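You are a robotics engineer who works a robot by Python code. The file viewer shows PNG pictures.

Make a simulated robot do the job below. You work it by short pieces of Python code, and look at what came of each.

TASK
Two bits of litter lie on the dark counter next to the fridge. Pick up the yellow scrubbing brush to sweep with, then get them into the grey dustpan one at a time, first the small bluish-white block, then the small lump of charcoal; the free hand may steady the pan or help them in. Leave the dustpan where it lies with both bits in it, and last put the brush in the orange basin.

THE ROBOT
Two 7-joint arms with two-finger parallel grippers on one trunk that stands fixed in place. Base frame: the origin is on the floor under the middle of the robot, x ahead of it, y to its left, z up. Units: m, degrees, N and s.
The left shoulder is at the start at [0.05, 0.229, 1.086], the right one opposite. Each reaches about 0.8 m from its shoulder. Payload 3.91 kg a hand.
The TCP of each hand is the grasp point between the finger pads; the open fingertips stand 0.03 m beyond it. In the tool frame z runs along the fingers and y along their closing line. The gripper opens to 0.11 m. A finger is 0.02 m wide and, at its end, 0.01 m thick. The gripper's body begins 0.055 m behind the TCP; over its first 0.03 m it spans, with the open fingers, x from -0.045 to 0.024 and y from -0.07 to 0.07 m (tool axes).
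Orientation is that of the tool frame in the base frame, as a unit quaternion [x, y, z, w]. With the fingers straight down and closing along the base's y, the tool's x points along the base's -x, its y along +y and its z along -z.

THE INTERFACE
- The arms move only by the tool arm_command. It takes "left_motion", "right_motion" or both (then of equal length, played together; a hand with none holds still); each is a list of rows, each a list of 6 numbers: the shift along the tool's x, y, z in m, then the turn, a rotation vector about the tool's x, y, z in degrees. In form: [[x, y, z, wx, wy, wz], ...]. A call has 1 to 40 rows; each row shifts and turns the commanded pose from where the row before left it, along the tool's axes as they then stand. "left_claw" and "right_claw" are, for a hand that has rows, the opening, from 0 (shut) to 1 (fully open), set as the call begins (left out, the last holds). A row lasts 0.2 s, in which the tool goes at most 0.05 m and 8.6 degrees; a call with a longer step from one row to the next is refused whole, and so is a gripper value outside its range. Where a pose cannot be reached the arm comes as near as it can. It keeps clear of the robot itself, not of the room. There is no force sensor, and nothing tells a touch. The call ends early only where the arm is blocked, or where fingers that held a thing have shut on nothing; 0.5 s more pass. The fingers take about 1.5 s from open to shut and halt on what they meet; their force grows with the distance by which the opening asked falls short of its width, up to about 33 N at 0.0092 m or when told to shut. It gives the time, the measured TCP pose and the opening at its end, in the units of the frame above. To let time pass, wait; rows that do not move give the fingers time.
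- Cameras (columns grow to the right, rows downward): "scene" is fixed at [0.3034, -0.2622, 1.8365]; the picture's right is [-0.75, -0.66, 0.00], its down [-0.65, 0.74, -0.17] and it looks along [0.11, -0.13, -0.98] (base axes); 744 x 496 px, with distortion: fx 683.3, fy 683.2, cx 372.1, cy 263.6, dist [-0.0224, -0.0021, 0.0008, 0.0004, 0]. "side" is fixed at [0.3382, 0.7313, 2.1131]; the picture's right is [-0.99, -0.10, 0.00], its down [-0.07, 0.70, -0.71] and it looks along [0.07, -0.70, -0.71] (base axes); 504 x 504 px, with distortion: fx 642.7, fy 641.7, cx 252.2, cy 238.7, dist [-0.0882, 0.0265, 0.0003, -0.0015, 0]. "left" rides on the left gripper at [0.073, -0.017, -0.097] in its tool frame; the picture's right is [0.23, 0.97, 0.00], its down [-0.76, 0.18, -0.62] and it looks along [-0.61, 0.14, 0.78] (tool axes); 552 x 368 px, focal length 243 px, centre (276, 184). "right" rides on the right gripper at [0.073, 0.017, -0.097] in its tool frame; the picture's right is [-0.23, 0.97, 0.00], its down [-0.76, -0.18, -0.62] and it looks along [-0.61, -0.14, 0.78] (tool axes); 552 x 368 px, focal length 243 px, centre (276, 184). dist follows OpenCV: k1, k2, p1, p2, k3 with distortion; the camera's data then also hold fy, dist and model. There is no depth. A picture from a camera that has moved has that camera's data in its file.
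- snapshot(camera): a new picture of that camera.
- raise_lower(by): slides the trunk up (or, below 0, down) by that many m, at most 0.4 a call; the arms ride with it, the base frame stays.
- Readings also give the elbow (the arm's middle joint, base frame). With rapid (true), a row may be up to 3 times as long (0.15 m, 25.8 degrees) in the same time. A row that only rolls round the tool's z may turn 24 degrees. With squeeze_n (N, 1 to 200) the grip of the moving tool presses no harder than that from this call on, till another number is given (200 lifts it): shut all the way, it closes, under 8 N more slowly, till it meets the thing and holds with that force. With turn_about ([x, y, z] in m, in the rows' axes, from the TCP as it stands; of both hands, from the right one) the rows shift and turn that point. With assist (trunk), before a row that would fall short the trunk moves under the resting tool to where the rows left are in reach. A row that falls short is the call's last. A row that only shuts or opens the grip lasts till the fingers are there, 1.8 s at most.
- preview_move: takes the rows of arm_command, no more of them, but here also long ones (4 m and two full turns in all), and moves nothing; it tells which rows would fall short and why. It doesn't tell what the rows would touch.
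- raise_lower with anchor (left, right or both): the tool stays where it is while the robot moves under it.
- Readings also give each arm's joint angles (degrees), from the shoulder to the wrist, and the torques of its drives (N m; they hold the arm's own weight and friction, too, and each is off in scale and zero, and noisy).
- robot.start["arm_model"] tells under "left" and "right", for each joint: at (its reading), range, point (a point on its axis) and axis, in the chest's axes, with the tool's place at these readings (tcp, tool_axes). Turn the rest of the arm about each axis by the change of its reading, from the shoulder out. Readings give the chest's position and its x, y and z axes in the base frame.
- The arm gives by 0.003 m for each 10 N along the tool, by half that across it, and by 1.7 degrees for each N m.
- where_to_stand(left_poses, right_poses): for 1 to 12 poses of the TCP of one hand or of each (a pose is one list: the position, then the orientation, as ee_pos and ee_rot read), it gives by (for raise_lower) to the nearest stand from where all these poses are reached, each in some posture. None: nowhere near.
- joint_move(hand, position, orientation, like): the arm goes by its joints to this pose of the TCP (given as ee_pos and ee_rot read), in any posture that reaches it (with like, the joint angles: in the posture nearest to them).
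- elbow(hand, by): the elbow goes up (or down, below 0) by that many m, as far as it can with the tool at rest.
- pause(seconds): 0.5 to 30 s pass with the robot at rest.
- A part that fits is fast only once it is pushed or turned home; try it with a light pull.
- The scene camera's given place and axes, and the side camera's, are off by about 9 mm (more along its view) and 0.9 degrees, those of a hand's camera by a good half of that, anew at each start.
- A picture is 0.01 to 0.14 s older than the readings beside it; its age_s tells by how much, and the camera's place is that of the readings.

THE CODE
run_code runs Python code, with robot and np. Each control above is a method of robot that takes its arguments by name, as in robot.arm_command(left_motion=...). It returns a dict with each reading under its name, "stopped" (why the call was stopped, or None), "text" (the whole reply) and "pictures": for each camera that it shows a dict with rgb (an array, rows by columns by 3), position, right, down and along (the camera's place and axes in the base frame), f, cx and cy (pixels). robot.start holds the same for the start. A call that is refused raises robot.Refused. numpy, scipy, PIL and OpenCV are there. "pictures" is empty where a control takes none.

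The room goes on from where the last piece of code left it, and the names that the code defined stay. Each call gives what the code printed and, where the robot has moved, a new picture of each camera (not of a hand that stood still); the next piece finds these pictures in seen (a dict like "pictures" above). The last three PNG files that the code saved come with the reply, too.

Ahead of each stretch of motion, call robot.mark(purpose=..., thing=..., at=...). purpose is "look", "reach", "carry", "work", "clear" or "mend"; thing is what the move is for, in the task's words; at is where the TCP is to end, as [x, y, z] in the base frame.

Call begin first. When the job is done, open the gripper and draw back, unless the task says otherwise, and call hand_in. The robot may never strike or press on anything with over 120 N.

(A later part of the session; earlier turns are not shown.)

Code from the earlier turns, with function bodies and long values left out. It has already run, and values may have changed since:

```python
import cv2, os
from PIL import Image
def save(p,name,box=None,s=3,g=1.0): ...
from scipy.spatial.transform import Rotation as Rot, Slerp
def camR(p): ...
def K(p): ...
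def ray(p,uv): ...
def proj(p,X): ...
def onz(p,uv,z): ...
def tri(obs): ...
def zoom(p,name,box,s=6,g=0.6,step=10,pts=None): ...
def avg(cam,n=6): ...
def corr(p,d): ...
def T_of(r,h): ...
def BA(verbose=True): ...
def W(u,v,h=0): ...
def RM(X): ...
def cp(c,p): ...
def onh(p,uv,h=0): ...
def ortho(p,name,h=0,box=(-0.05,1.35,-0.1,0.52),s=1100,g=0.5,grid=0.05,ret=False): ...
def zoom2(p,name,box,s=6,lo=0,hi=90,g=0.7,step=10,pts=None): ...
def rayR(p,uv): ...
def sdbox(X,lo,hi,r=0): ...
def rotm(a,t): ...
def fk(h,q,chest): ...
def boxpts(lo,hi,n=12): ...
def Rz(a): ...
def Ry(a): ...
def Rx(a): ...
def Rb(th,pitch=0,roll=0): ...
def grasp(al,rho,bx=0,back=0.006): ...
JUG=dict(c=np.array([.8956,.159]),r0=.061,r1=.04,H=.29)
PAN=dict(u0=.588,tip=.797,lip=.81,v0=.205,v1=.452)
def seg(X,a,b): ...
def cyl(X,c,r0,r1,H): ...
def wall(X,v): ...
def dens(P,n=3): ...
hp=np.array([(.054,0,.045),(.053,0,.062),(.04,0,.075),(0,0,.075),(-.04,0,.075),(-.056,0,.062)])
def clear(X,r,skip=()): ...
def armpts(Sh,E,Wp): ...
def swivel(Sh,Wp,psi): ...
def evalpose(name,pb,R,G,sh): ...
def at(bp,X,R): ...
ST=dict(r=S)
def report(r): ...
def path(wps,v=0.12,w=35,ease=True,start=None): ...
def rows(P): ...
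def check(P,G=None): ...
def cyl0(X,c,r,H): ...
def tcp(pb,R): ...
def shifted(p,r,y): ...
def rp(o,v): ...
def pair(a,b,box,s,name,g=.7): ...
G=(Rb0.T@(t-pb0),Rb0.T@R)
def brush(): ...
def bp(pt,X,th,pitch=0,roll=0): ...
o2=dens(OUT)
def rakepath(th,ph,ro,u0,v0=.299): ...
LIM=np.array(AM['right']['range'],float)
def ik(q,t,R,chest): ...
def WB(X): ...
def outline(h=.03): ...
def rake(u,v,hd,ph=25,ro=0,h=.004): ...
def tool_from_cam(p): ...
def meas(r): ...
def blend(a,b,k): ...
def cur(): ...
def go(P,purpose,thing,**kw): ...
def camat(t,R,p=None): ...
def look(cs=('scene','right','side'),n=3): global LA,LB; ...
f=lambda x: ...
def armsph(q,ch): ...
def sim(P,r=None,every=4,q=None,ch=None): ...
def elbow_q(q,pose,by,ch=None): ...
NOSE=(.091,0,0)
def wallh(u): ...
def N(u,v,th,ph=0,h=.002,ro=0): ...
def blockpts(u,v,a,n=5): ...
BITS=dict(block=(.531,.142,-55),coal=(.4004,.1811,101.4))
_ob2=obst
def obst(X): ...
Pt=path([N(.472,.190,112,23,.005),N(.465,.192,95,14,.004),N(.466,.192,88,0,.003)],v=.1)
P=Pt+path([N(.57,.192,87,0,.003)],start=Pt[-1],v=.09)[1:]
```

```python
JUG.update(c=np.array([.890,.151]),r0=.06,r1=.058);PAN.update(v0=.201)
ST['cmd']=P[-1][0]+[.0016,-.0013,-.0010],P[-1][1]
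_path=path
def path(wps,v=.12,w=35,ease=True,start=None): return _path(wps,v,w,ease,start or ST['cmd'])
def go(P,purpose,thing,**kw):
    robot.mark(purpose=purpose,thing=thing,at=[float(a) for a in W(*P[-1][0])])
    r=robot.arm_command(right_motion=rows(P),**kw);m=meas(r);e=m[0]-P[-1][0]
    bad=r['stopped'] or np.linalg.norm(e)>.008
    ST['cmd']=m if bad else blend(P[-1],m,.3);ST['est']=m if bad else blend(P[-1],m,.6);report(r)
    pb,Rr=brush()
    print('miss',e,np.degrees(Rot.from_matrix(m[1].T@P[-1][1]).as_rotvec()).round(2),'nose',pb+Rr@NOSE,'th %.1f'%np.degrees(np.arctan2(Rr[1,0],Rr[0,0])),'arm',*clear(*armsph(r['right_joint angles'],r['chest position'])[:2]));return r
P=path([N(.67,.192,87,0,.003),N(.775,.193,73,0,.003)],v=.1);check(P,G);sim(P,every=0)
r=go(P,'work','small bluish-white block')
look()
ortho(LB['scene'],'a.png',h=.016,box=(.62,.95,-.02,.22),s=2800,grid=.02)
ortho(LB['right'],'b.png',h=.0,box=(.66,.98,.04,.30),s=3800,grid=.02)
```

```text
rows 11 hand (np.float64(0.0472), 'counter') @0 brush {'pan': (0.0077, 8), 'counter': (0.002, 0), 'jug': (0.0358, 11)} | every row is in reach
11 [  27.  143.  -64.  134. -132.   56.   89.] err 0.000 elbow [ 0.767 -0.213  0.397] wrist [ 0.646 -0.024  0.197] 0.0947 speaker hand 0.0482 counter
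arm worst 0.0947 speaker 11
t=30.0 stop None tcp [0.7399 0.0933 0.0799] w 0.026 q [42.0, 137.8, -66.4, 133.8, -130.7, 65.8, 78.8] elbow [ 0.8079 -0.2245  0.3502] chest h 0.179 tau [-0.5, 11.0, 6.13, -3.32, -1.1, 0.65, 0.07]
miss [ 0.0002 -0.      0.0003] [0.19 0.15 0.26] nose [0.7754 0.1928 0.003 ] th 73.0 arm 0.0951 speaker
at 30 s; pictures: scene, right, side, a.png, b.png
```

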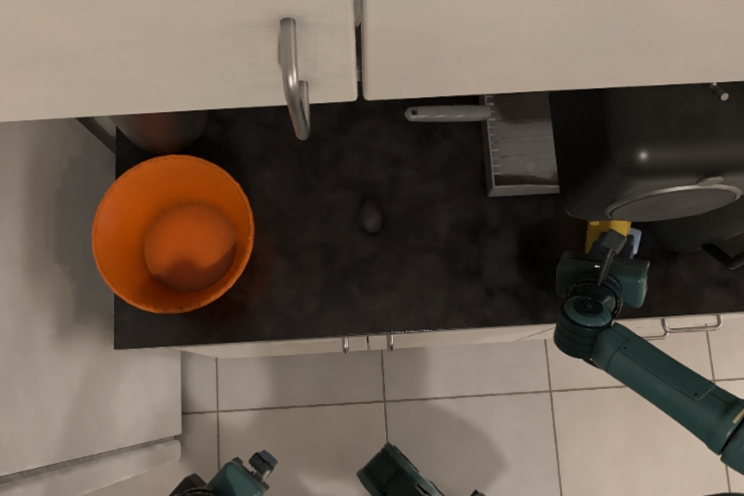

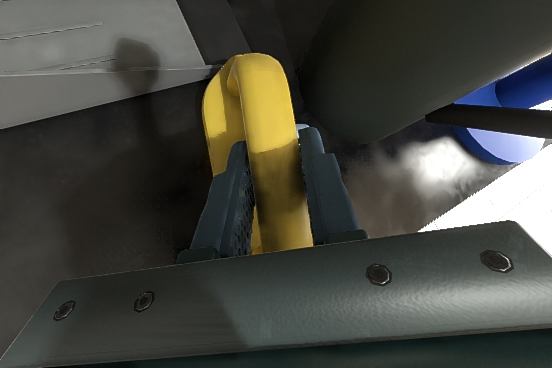

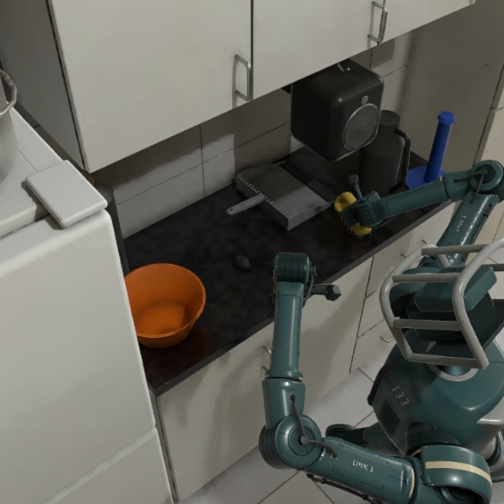

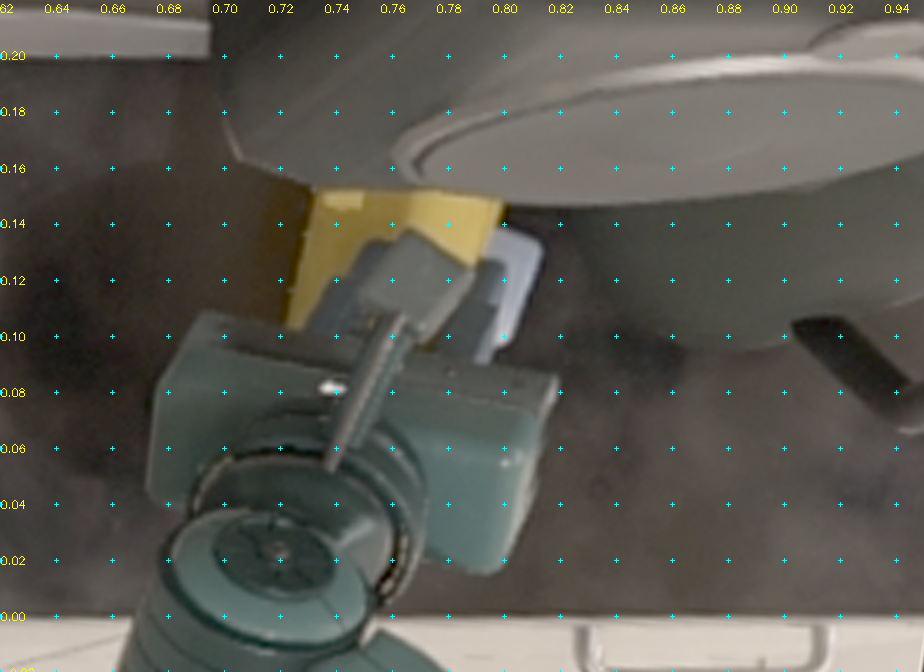

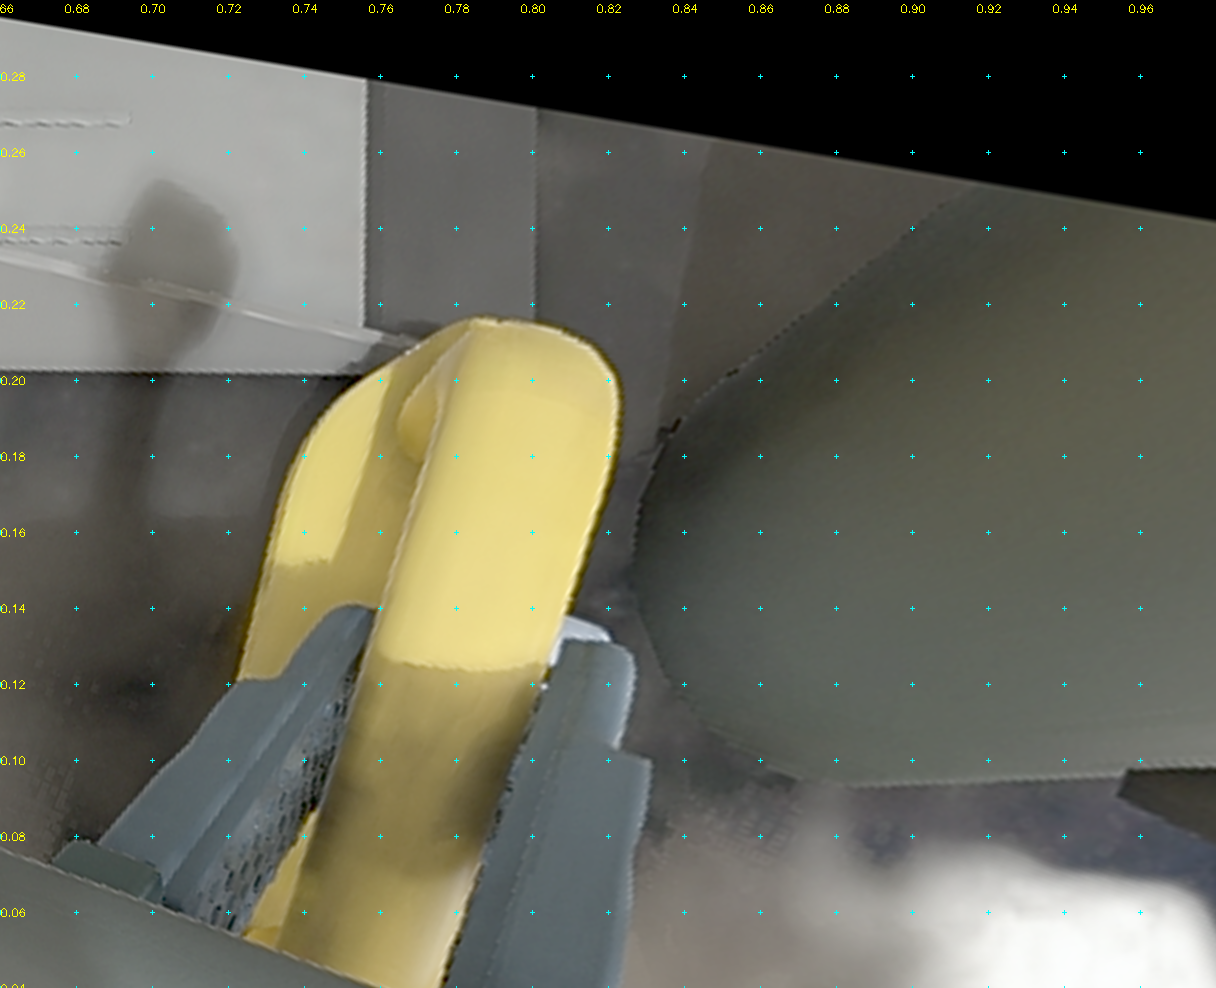

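```python
JUG.update(c=np.array([.887,.153]),r0=.06,r1=.058);PAN.update(v0=.2015,tip=.792,lip=.801)
ph_=np.array([(.083,0),(.080,.006),(.069,.016),(.058,.0235),(.045,.027),(.021,.0265),(0,.025),(-.025,.024),(-.05,.022),(-.066,.021),(-.072,.014),(-.073,0)])
pad=dens(np.r_[ph_,ph_[-2:0:-1]*[1,-1]])
BP=np.r_[np.c_[pad,0*pad[:,0]],np.c_[pad,0*pad[:,0]+.01],np.c_[o2,0*o2[:,0]+.02],np.c_[o2,0*o2[:,0]+.034],hp]
BITS['block']=(.7937,.1198,70)
P=path([N(.764,.165,63,1,.014),N(.772,.12,46,2,.026),N(.792,.09,31,3,.018),N(.800,.086,25,3,.003)],v=.1);check(P,G);q=sim(P,every=3)
P2=path([N(.829,.17,25,4,.004)],start=P[-1],v=.05);check(P+P2[1:],G);q=sim(P2,q=q,every=4)
```

```text
rows 10 hand (np.float64(0.0323), 'speaker') @6 brush {'jug': (0.0325, 0), 'pan': (0.0144, 0), 'counter': (0.003, 0), 'block': (-0.0027, 0)} | every row is in reach
0 [  42.  138.  -67.  134. -131.   65.   79.] err 0.000 elbow [ 0.809 -0.227  0.346] wrist [ 0.646 -0.023  0.197] 0.0945 speaker hand 0.047 block
3 [  39.  134.  -55.  136. -120.   82.   86.] err 0.000 elbow [ 0.803 -0.201  0.345] wrist [ 0.6   -0.023  0.212] 0.0834 speaker hand 0.0447 speaker
6 [  33.  128.  -43.  133. -107.  101.   98.] err 0.000 elbow [ 0.793 -0.165  0.337] wrist [ 0.562 -0.006  0.228] 0.0667 speaker hand 0.0323 speaker
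9 [  29.  122.  -41.  125. -100.  108.  109.] err 0.000 elbow [ 0.787 -0.136  0.321] wrist [0.561 0.033 0.216] 0.0471 speaker hand 0.0451 speaker
10 [  28.  121.  -41.  123. -100.  109.  111.] err 0.000 elbow [ 0.786 -0.129  0.316] wrist [0.562 0.041 0.209] 0.0471 speaker hand 0.0519 speaker
arm worst 0.0471 speaker 9
rows 21 hand (np.float64(0.0323), 'speaker') @6 brush {'jug': (-0.0034, 21), 'pan': (0.0144, 0), 'counter': (0.003, 0), 'block': (-0.0078, 21)} | every row is in reach
0 [  28.  121.  -41.  123. -100.  109.  111.] err 0.000 elbow [ 0.786 -0.129  0.316] wrist [0.562 0.041 0.209] 0.0471 speaker hand 0.0519 speaker
4 [  26.  119.  -40.  116. -102.  108.  106.] err 0.000 elbow [ 0.783 -0.121  0.31 ] wrist [0.573 0.07  0.211] 0.0329 speaker hand 0.0414 speaker
8 [  23.  116.  -38.  107. -105.  107.  100.] err 0.000 elbow [ 0.779 -0.107  0.299] wrist [0.587 0.107 0.213] 0.0208 speaker hand 0.0358 speaker
11 [  22.  114.  -36.  102. -107.  106.   96.] err 0.000 elbow [ 0.777 -0.1    0.292] wrist [0.595 0.127 0.214] 0.0168 speaker hand 0.0339 speaker
arm worst 0.0168 speaker 11
at 30 s; pictures: scene, side
```

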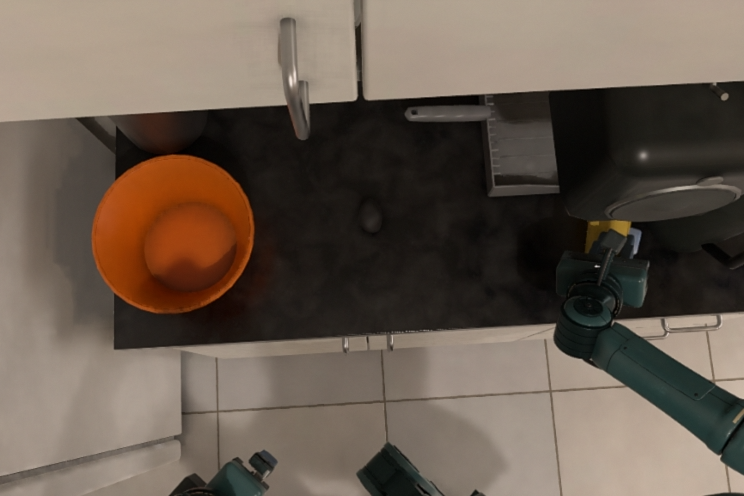

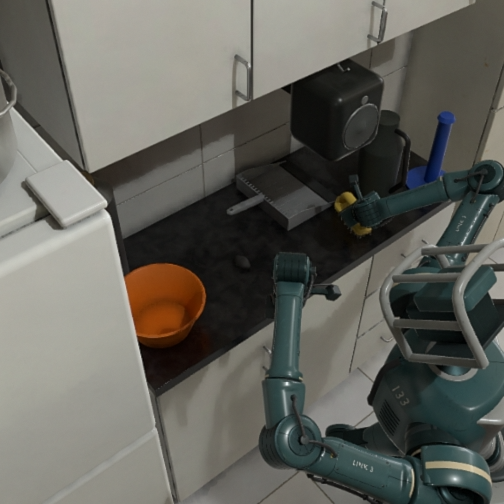

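```python
P1=path([N(.764,.165,63,1,.014),N(.772,.12,47,2,.025),N(.792,.091,33,2,.018),N(.799,.089,28,2,.003)],v=.1);check(P1,G)
del BITS['block']
P=P1+path([N(.8093,.1245,28,2,.003)],start=P1[-1],v=.045)[1:];check(P,G)
r=go(P,'work','small bluish-white block')
look()
def gapview(box=(.72,.90,.06,.26),s=5000,h=.016,name='a.png',g=.55):
    im=ortho(LB['right'],None,h=h,box=box,s=s,grid=.01,g=g,ret=True)
    px=lambda X:np.c_[(X[:,0]-box[0])*s,(box[3]-X[:,1])*s].round().astype(np.int32)
    pb,Rr=brush();cv2.polylines(im,[px(pb+np.c_[pad,0*pad[:,0]]@Rr.T)],True,(255,0,0),1);cv2.polylines(im,[px(pb+np.c_[o2,0*o2[:,0]+.03]@Rr.T)],True,(255,128,0),1)
    a=np.linspace(0,6.3,60);cv2.polylines(im,[px(JUG['c']+JUG['r0']*np.c_[np.cos(a),np.sin(a)])],True,(0,255,0),1)
    cv2.polylines(im,[px(np.array([[.6,PAN['v0']],[PAN['lip'],PAN['v0']],[PAN['lip'],.45]]))],False,(0,255,0),1)
    Image.fromarray(im).save(name)
gapview()
ortho(LB['scene'],'b.png',h=.016,box=(.72,.9,.06,.17),s=5000,grid=.01)
```

```text
rows 9 hand (np.float64(0.0337), 'speaker') @5 brush {'jug': (0.0325, 0), 'pan': (0.0144, 0), 'counter': (0.003, 0), 'block': (-0.0027, 0)} | every row is in reach
rows 16 hand (np.float64(0.0337), 'speaker') @5 brush {'jug': (0.0218, 16), 'pan': (0.0144, 0), 'counter': (0.003, 0)} | every row is in reach
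t=33.4 stop None tcp [0.716  0.08   0.0839] w 0.026 q [14.0, 125.8, -37.2, 117.3, -98.5, 97.5, 107.3] elbow [ 0.753  -0.1186  0.3488] chest h 0.179 tau [2.83, 15.68, 5.67, -3.06, -0.98, 1.09, 0.07]
miss [-0.0006 -0.0005  0.0009] [0.39 0.01 0.04] nose [0.8093 0.1238 0.0036] th 27.9 arm 0.0328 speaker
at 33 s; pictures: scene, right, side, a.png, b.png
```

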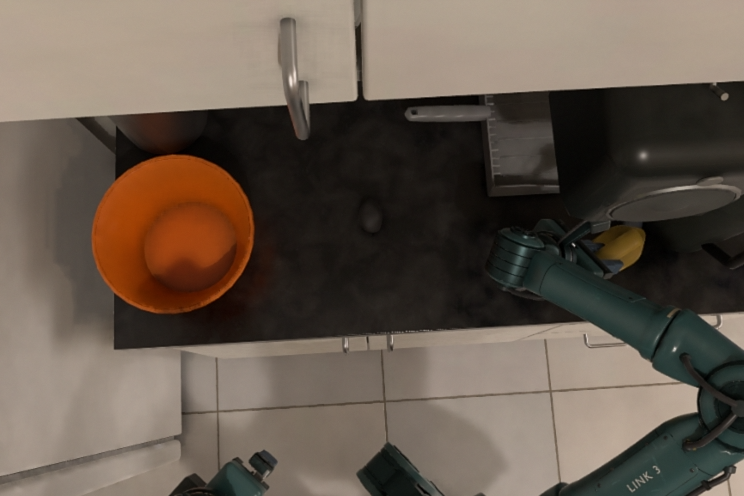

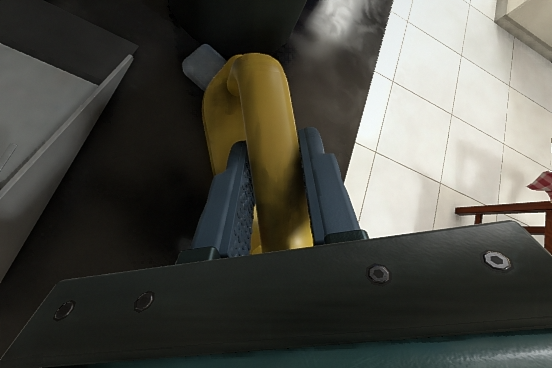

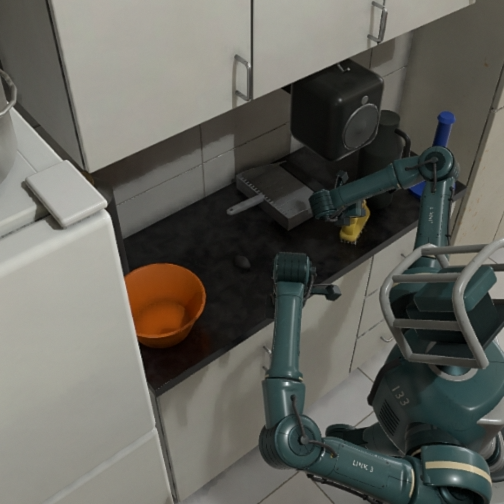

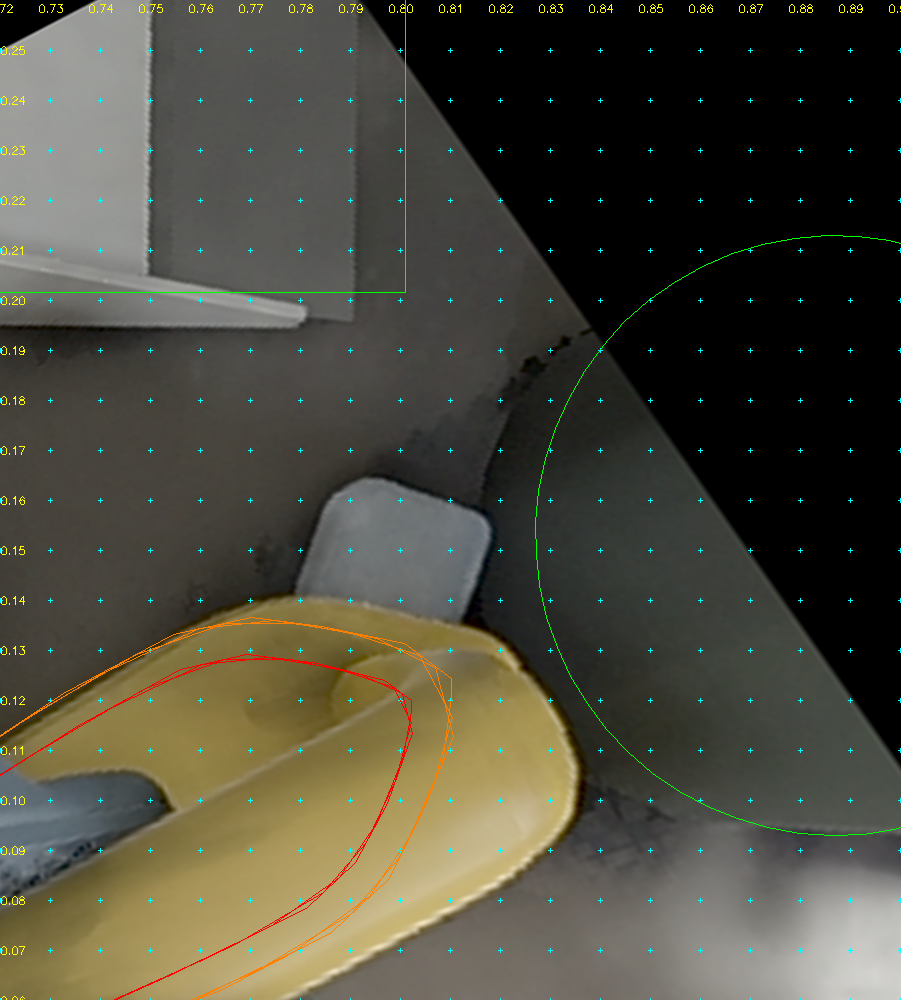

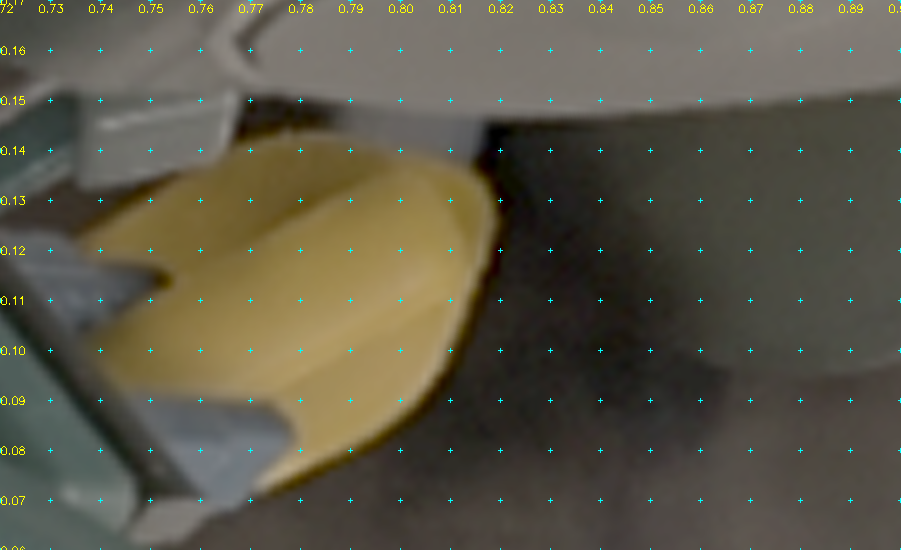

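```python
_ik=ik
def ik(q,t,R,chest,soft=15):
    q,e=_ik(q,t,R,chest)
    viol=np.maximum(q-(LIM[:,1]-soft),0)-np.maximum(LIM[:,0]+soft-q,0);viol[3]=0
    if np.abs(viol).max()>0:
        p,Rc,pts,ax=fk('right',q,chest);n=np.linalg.svd(np.r_[np.cross(ax,p-pts).T,ax.T])[2][-1]
        q,e=_ik(q-n*(n@viol)*2,t,R,chest)
    return q,e
Pa=path([N(.8235,.171,28,2,.0035)],v=.04)
Pb=path([N(.832,.196,30,4,.005),N(.836,.222,45,7,.005),N(.84,.26,56,8,.005),N(.85,.31,60,8,.005),N(.875,.385,68,4,.005),N(.84,.405,78,1,.004),N(.76,.41,90,0,.006)],start=Pa[-1],v=.07)
check(Pa+Pb[1:],G)
for dz in(0,-.07,-.11):
    print('trunk',dz);ch=np.array(ST['r']['chest position']);q=ST['r']['right_joint angles']
    for k in range(1,11): q,e=ik(q,*cur(),ch+[0,0,dz*k/10])
    sim(Pa+Pb[1:],q=q,ch=ch+[0,0,dz],every=5)
```

```text
rows 32 hand (np.float64(0.0128), 'jug') @16 brush {'jug': (-0.0031, 14), 'counter': (0.0036, 0), 'pan': (0.0026, 13)} | every row is in reach
trunk 0
0 [ 14. 126. -38. 117. -99.  97. 107.] err 0.000 elbow [ 0.756 -0.122  0.351] wrist [0.571 0.066 0.205] 0.0321 speaker hand 0.0479 speaker
5 [  12.  124.  -36.  111. -100.   96.  103.] err 0.000 elbow [ 0.753 -0.111  0.342] wrist [0.579 0.092 0.205] 0.0205 speaker hand 0.0449 speaker
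10 [  10.  122.  -34.  105. -101.   96.   99.] err 0.000 elbow [ 0.751 -0.101  0.334] wrist [0.588 0.118 0.207] 0.0106 speaker hand 0.0416 speaker
15 [  22.  127.  -48.  104. -106.   75.   74.] err 0.000 elbow [ 0.773 -0.142  0.347] wrist [0.652 0.107 0.229] 0.0017 speaker hand 0.0174 jug
20 [  21.  121.  -47.   90. -107.   66.   57.] err 0.000 elbow [ 0.776 -0.12   0.322] wrist [0.691 0.153 0.231] -0.0071 speaker hand 0.0171 speaker
25 [  20.  113.  -46.   74. -111.   56.   45.] err 0.000 elbow [ 0.776 -0.096  0.287] wrist [0.732 0.193 0.216] 0.0061 speaker hand 0.0265 jug
30 [  24.  116.  -52.   85. -117.   39.   43.] err 0.000 elbow [ 0.783 -0.11   0.296] wrist [0.713 0.166 0.199] 0.0178 speaker hand 0.0489 speaker
32 [  24.  116.  -50.   86. -118.   40.   44.] err 0.000 elbow [ 0.782 -0.108  0.295] wrist [0.7   0.165 0.2  ] 0.0179 speaker hand 0.0483 speaker
arm worst -0.0071 speaker 20
trunk -0.07
0 [ 18. 133. -33. 115. -93. 101.  98.] err 0.000 elbow [ 0.752 -0.151  0.309] wrist [0.571 0.066 0.205] 0.0405 speaker hand 0.0479 speaker
5 [ 15. 131. -32. 108. -94. 100.  95.] err 0.000 elbow [ 0.747 -0.137  0.303] wrist [0.579 0.092 0.205] 0.0313 speaker hand 0.0449 speaker
10 [ 12. 129. -30. 102. -96.  99.  91.] err 0.000 elbow [ 0.743 -0.124  0.296] wrist [0.588 0.118 0.207] 0.0234 speaker hand 0.0416 speaker
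15 [  26.  131.  -42.  101. -101.   82.   65.] err 0.000 elbow [ 0.775 -0.161  0.289] wrist [0.652 0.107 0.229] 0.0132 speaker hand 0.0174 jug
20 [  24.  124.  -40.   86. -103.   73.   48.] err 0.000 elbow [ 0.777 -0.133  0.264] wrist [0.691 0.153 0.231] 0.0114 speaker hand 0.0171 speaker
25 [  21.  116.  -37.   71. -107.   63.   36.] err 0.000 elbow [ 0.775 -0.104  0.232] wrist [0.732 0.193 0.216] 0.0303 speaker hand 0.0265 jug
30 [  29.  118.  -45.   82. -109.   48.   30.] err 0.000 elbow [ 0.789 -0.123  0.233] wrist [0.713 0.166 0.199] 0.0422 speaker hand 0.0489 speaker
32 [  28.  118.  -43.   84. -109.   48.   30.] err 0.000 elbow [ 0.787 -0.121  0.233] wrist [0.7   0.165 0.2  ] 0.0419 speaker hand 0.0483 speaker
arm worst 0.011 speaker 18
trunk -0.11
0 [ 19. 136. -29. 112. -90. 104.  93.] err 0.000 elbow [ 0.748 -0.165  0.28 ] wrist [0.571 0.066 0.205] 0.0444 speaker hand 0.0479 speaker
5 [ 15. 134. -29. 106. -92. 102.  90.] err 0.000 elbow [ 0.743 -0.15   0.276] wrist [0.579 0.092 0.205] 0.0367 speaker hand 0.0449 speaker
10 [ 12. 132. -28.  99. -93. 100.  86.] err 0.000 elbow [ 0.737 -0.135  0.271] wrist [0.588 0.118 0.207] 0.0302 speaker hand 0.0416 speaker
15 [ 26. 132. -37.  97. -99.  86.  59.] err 0.000 elbow [ 0.773 -0.167  0.255] wrist [0.652 0.107 0.229] 0.0181 speaker hand 0.0174 jug
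20 [  23.  125.  -35.   82. -101.   77.   43.] err 0.000 elbow [ 0.774 -0.136  0.231] wrist [0.691 0.153 0.231] 0.0191 speaker hand 0.0171 speaker
25 [  19.  117.  -31.   67. -105.   66.   31.] err 0.000 elbow [ 0.77  -0.105  0.201] wrist [0.732 0.193 0.216] 0.0337 speaker hand 0.0265 jug
30 [  29.  118.  -39.   79. -106.   53.   23.] err 0.000 elbow [ 0.789 -0.125  0.195] wrist [0.713 0.166 0.199] 0.0509 speaker hand 0.0489 speaker
32 [  29.  118.  -37.   81. -106.   53.   24.] err 0.000 elbow [ 0.787 -0.123  0.196] wrist [0.7   0.165 0.2  ] 0.0503 speaker hand 0.0483 speaker
arm worst 0.0174 speaker 16
at 33 s; pictures: scene, side
```

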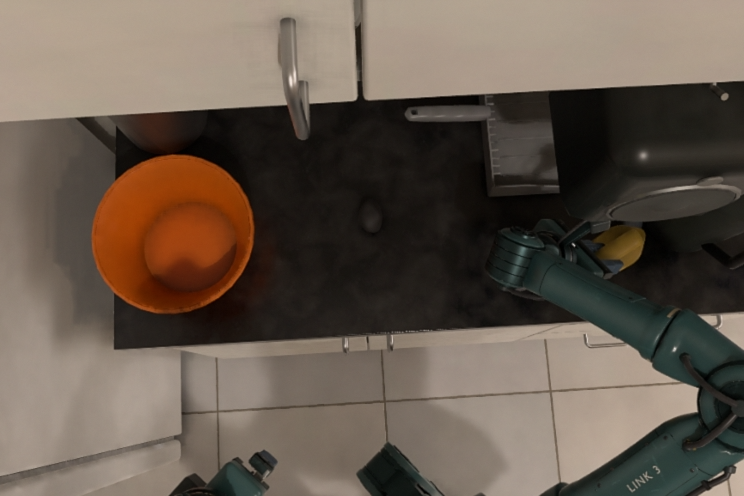

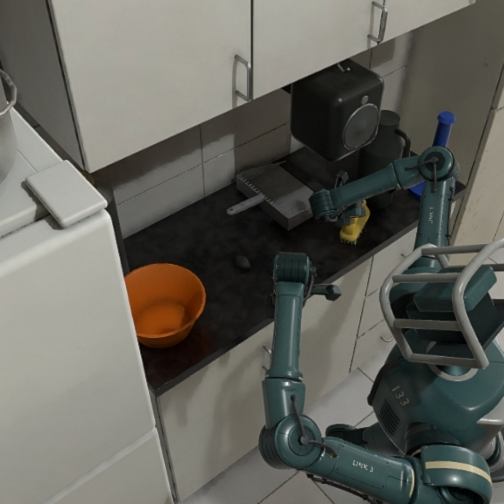

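```python
for dz in(-.1,):
    ch=np.array(ST['r']['chest position']);q=ST['r']['right_joint angles']
    for k in range(1,11): q,e=ik(q,*cur(),ch+[0,0,dz*k/10])
    ch=ch+[0,0,dz];q00=q
    Pc=path([N(.74,.17,70,0,.03),N(.5,.18,88,0,.045),N(.35,.235,85,0,.04),N(.345,.245,85,0,.003),N(.55,.192,75,0,.003),N(.775,.193,73,0,.003)],v=.2)
    q=sim(Pc,q=q,ch=ch,every=3)
    Pc=path([N(.74,.17,70,0,.03),N(.45,.15,120,0,.1),N(.15,.17,160,5,.12),N(.04,.17,168,25,.09),N(.05,.165,168,25,.01)],v=.2)
    q=sim(Pc,q=q00,ch=ch,every=3)
```

```text
0 [ 19. 135. -30. 113. -91. 103.  94.] err 0.000 elbow [ 0.749 -0.162  0.287] wrist [0.571 0.066 0.205] 0.0436 speaker hand 0.0479 speaker
3 [  33.  134.  -34.  122. -101.  101.   83.] err 0.000 elbow [ 0.786 -0.19   0.262] wrist [0.578 0.02  0.212] 0.0575 speaker hand 0.0459 speaker
6 [  49.  134.  -38.  129. -108.   96.   67.] err 0.000 elbow [ 0.821 -0.223  0.225] wrist [ 0.594 -0.026  0.22 ] 0.0812 speaker hand 0.036 speaker
9 [  55.  131.  -36.  133. -108.   95.   58.] err 0.000 elbow [ 0.831 -0.22   0.204] wrist [ 0.583 -0.05   0.228] 0.0982 speaker hand 0.0294 speaker
12 [  22.  122.    1.  132. -102.  100.   69.] err 0.000 elbow [ 0.771 -0.128  0.238] wrist [ 0.477 -0.062  0.237] 0.1252 speaker hand 0.0892 counter
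15 [-15. 136.  29. 118. -95.  97.  81.] err 0.000 elbow [ 0.647 -0.082  0.296] wrist [ 0.354 -0.046  0.238] 0.0904 speaker hand 0.0806 coal
18 [ -40.  141.   48.   98. -102.  103.   80.] err 0.000 elbow [ 0.564 -0.032  0.261] wrist [ 0.267 -0.     0.226] 0.0591 speaker hand 0.0463 basin
21 [ -37.  133.   44.  109. -104.  105.   86.] err 0.000 elbow [ 0.604 -0.029  0.249] wrist [ 0.309 -0.008  0.197] 0.0587 speaker hand 0.0342 coal
24 [  -3.  121.   14.  127. -104.  106.   86.] err 0.000 elbow [ 0.72  -0.079  0.242] wrist [ 0.427 -0.029  0.197] 0.1043 speaker hand 0.0482 counter
27 [  36.  126.  -27.  132. -110.   95.   73.] err 0.000 elbow [ 0.797 -0.166  0.231] wrist [ 0.533 -0.026  0.197] 0.1097 speaker hand 0.0482 counter
30 [  58.  136.  -51.  130. -115.   84.   57.] err 0.000 elbow [ 0.835 -0.246  0.204] wrist [ 0.633 -0.024  0.197] 0.0949 speaker hand 0.0482 counter
31 [  62.  136.  -53.  129. -116.   84.   53.] err 0.000 elbow [ 0.841 -0.252  0.191] wrist [ 0.646 -0.024  0.197] 0.0947 speaker hand 0.0482 counter
arm worst 0.0436 speaker 0
0 [ 19. 135. -30. 113. -91. 103.  94.] err 0.000 elbow [ 0.749 -0.162  0.287] wrist [0.571 0.066 0.205] 0.0436 speaker hand 0.0479 speaker
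3 [  30.  134.  -33.  120. -100.  102.   85.] err 0.000 elbow [ 0.78  -0.184  0.266] wrist [0.576 0.029 0.208] 0.057 speaker hand 0.0497 speaker
6 [  46.  134.  -38.  128. -107.   97.   70.] err 0.000 elbow [ 0.815 -0.218  0.233] wrist [ 0.59  -0.019  0.218] 0.0774 speaker hand 0.0385 speaker
9 [  61.  133.  -39.  133. -109.   92.   52.] err 0.000 elbow [ 0.839 -0.239  0.193] wrist [ 0.603 -0.057  0.232] 0.1016 speaker hand 0.0273 speaker
12 [  61.  127.  -27.  135. -100.   90.   42.] err 0.000 elbow [ 0.837 -0.212  0.183] wrist [ 0.576 -0.085  0.262] 0.1205 speaker hand 0.0326 speaker
15 [ 44. 117.  -3. 132. -94.  89.  37.] err 0.000 elbow [ 0.808 -0.147  0.194] wrist [ 0.528 -0.093  0.291] 0.1343 speaker hand 0.082 speaker
18 [ 17. 121.  17. 123. -90.  74.  29.] err 0.000 elbow [ 0.761 -0.119  0.241] wrist [ 0.474 -0.065  0.309] 0.1167 speaker hand 0.1216 speaker
21 [ -8. 130.  31. 105. -80.  57.  11.] err 0.000 elbow [ 0.685 -0.088  0.282] wrist [ 0.401 -0.001  0.326] 0.0874 speaker hand 0.0894 basin
24 [-34. 142.  50.  78. -69.  60. -10.] err 0.000 elbow [ 0.57  -0.05   0.283] wrist [0.294 0.053 0.344] 0.0646 speaker hand 0.0826 basin
25 [-60. 147.  91.  61. -93.  83. -15.] err 0.009 elbow [ 0.495 -0.01   0.214] wrist [0.241 0.07  0.354] 0.0946 speaker hand 0.1084 basin
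26 [-59. 147.  86.  62. -89.  81. -17.] err 0.051 elbow [ 0.496 -0.011  0.217] wrist [0.235 0.071 0.341] 0.0945 speaker hand 0.1105 basin
27 [-62. 147.  90.  63. -92.  83. -18.] err 0.065 elbow [ 0.493 -0.007  0.207] wrist [0.232 0.069 0.336] 0.0977 speaker hand 0.1022 basin
28 [-65. 147.  91.  61. -94.  84. -16.] err 0.061 elbow [ 0.489 -0.003  0.196] wrist [0.228 0.083 0.319] 0.1032 speaker hand 0.0869 basin
29 [-66. 147.  88.  66. -94.  81. -15.] err 0.039 elbow [ 0.486 -0.001  0.189] wrist [0.212 0.069 0.29 ] 0.1079 speaker hand 0.0757 basin
30 [-66. 147.  86.  66. -93.  79. -15.] err 0.030 elbow [ 0.486 -0.001  0.188] wrist [0.207 0.07  0.277] 0.1089 speaker hand 0.0617 basin
arm worst 0.0436 speaker 0
at 33 s; pictures: none, as the robot has not moved
```

```python
robot.mark(purpose='work',thing='small bluish-white block',at=[float(a) for a in W(*cur()[0])])
r=robot.raise_lower(by=-0.10,anchor='right');m=meas(r);print(m[0]-cur()[0]);ST['est']=blend(cur(),m,.8);ST['cmd']=blend(ST['cmd'],m,.6);report(r);print(r['text'][-160:])
print(clear(*armsph(r['right_joint angles'],r['chest position'])[:2]))
look();gapview();gapview(h=0,name='b.png')
zoom(LB['right'],'c.png',(100,0,400,270),s=3,g=.6,step=20,pts=outline())
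pb,Rr=brush();print(pb+Rr@NOSE)
```

```text
[-0.0003 -0.0005  0.0011]
t=35.5 stop None tcp [0.7158 0.0796 0.0848] w 0.026 q [18.7, 134.8, -30.0, 112.6, -91.0, 103.7, 94.3] elbow [ 0.7501 -0.1605  0.287 ] chest h 0.080 tau [2.73, 14.72, 5.38, -4.09, -1.1, 0.77, 0.05]
]
trunk travel left (down, up): [-0.106, 0.397]
chest position: [-0.0002, 0.0004, 0.8845]
chest axes: [[1.0, 0.0, 0.0], [0.0, 1.0, 0.0001], [0.0, -0.0001, 1.0]]
(np.float64(0.044), 'speaker')
[0.8093 0.1232 0.0047]
at 35 s; pictures: scene, left, side, a.png, b.png, c.png
```

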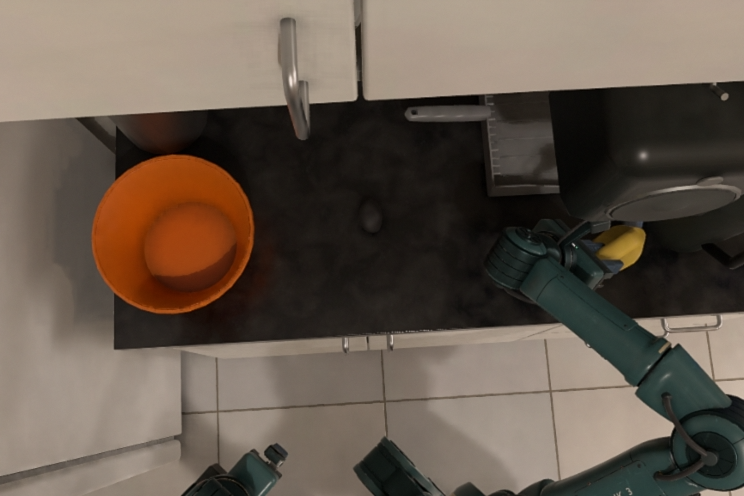

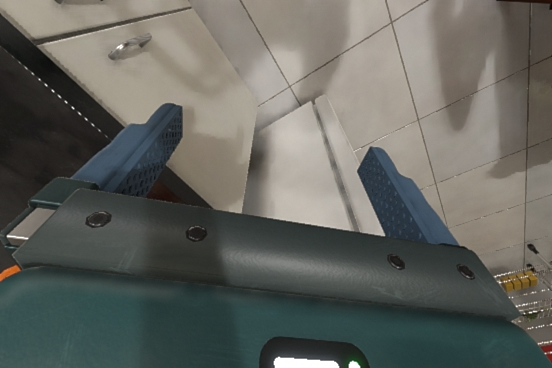

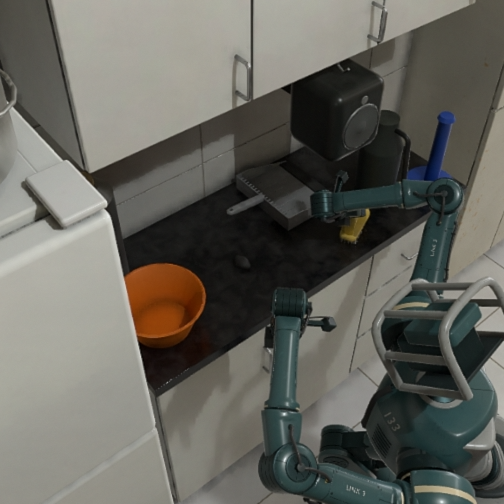

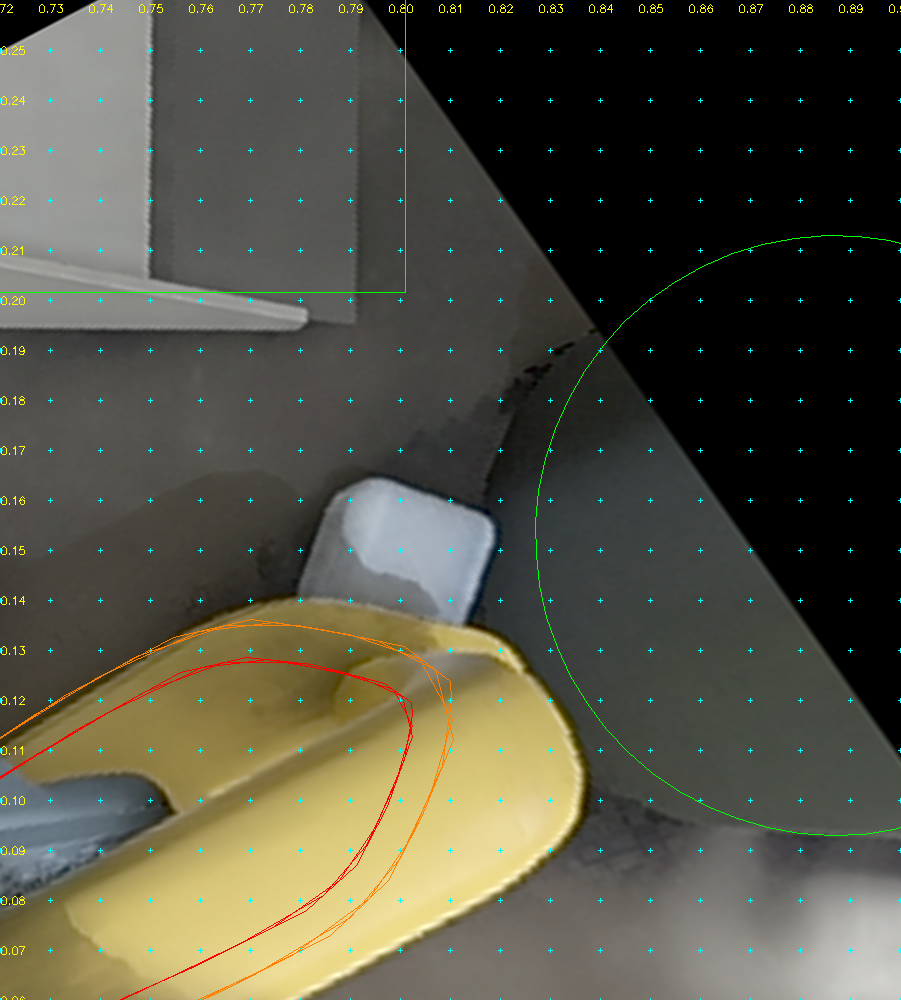

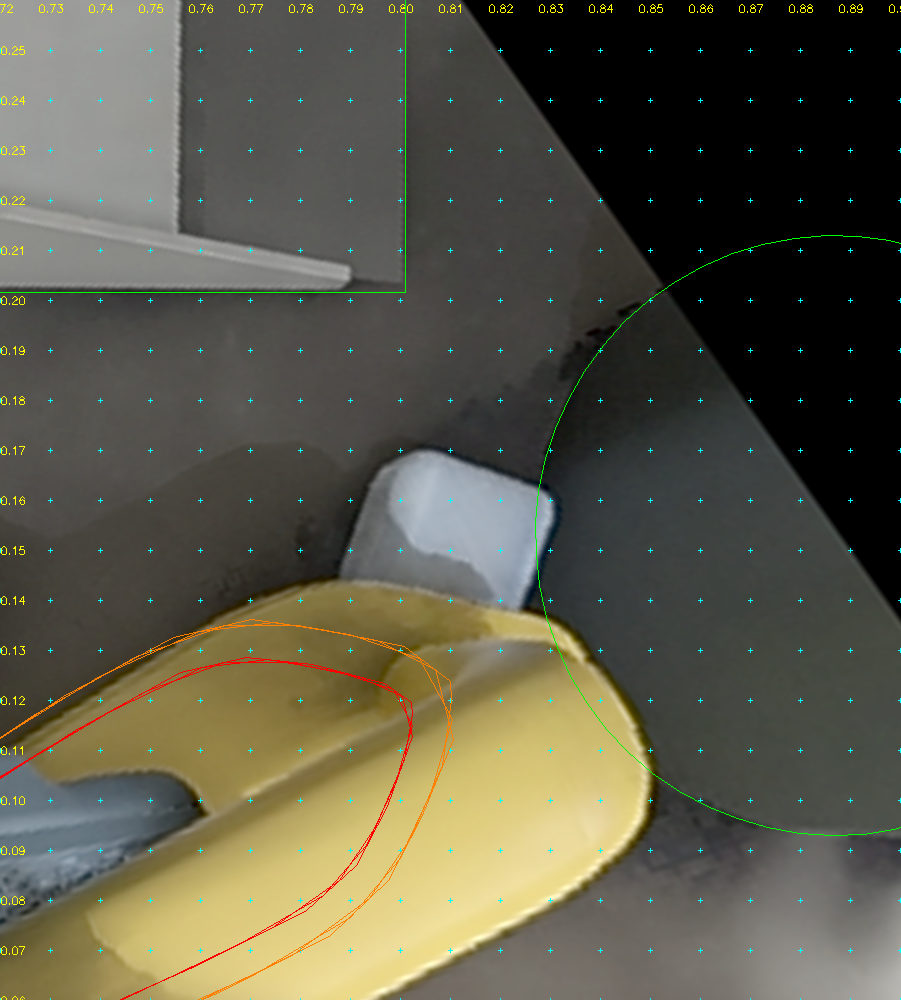

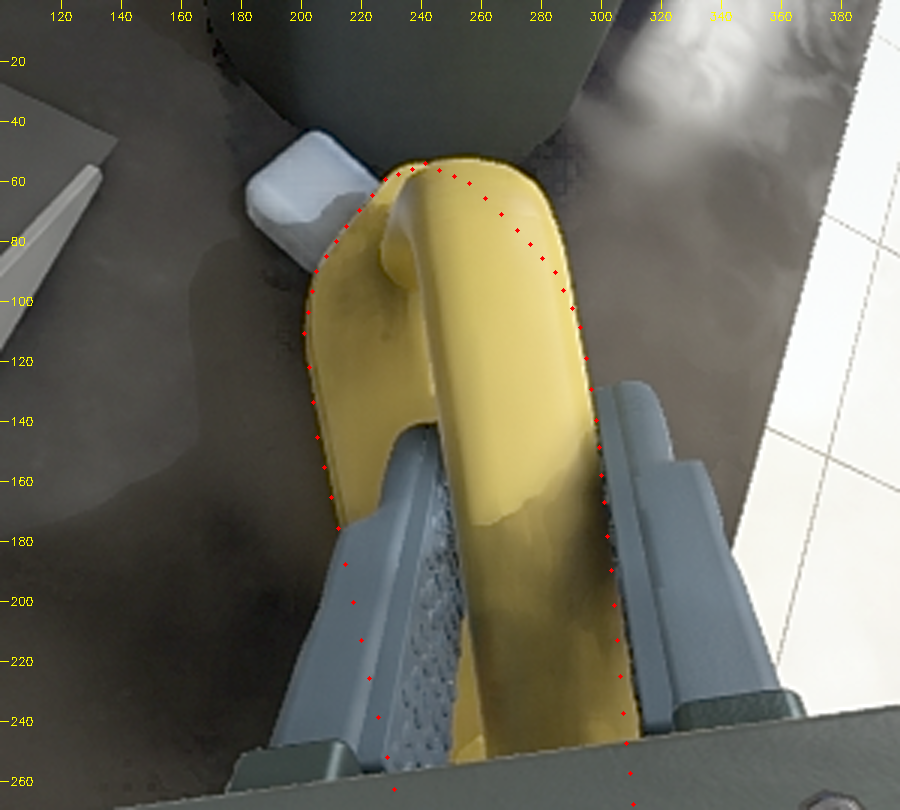

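```python
PAN.update(v0=.202,tip=.79)
P=path([N(.8215,.171,28,2,.0035),N(.830,.197,29,4,.004)],v=.045);check(P,G);sim(P,every=0)
r=go(P,'work','small bluish-white block')
look();gapview(box=(.72,.90,.12,.30));gapview(box=(.72,.90,.12,.30),h=0,name='b.png')
```

```text
rows 11 hand (np.float64(0.0337), 'speaker') @11 brush {'jug': (0.0029, 11), 'counter': (0.0038, 7), 'pan': (0.0023, 11)} | every row is in reach
11 [ 10. 130. -27.  94. -94.  98.  82.] err 0.000 elbow [ 0.737 -0.123  0.273] wrist [0.599 0.137 0.214] 0.0209 speaker hand 0.0337 speaker
arm worst 0.0209 speaker 11
t=38.1 stop None tcp [0.74   0.1523 0.0876] w 0.026 q [10.9, 129.1, -26.9, 94.8, -95.1, 99.3, 83.0] elbow [ 0.7406 -0.1267  0.269 ] chest h 0.080 tau [3.54, 18.54, 6.06, -4.97, -1.21, 0.55, -0.02]
miss [-0.0007 -0.0004 -0.0006] [-0.13 -0.3  -0.2 ] nose [0.8297 0.1972 0.0039] th 29.1 arm 0.0234 speaker
at 38 s; pictures: scene, right, side, a.png, b.png
```

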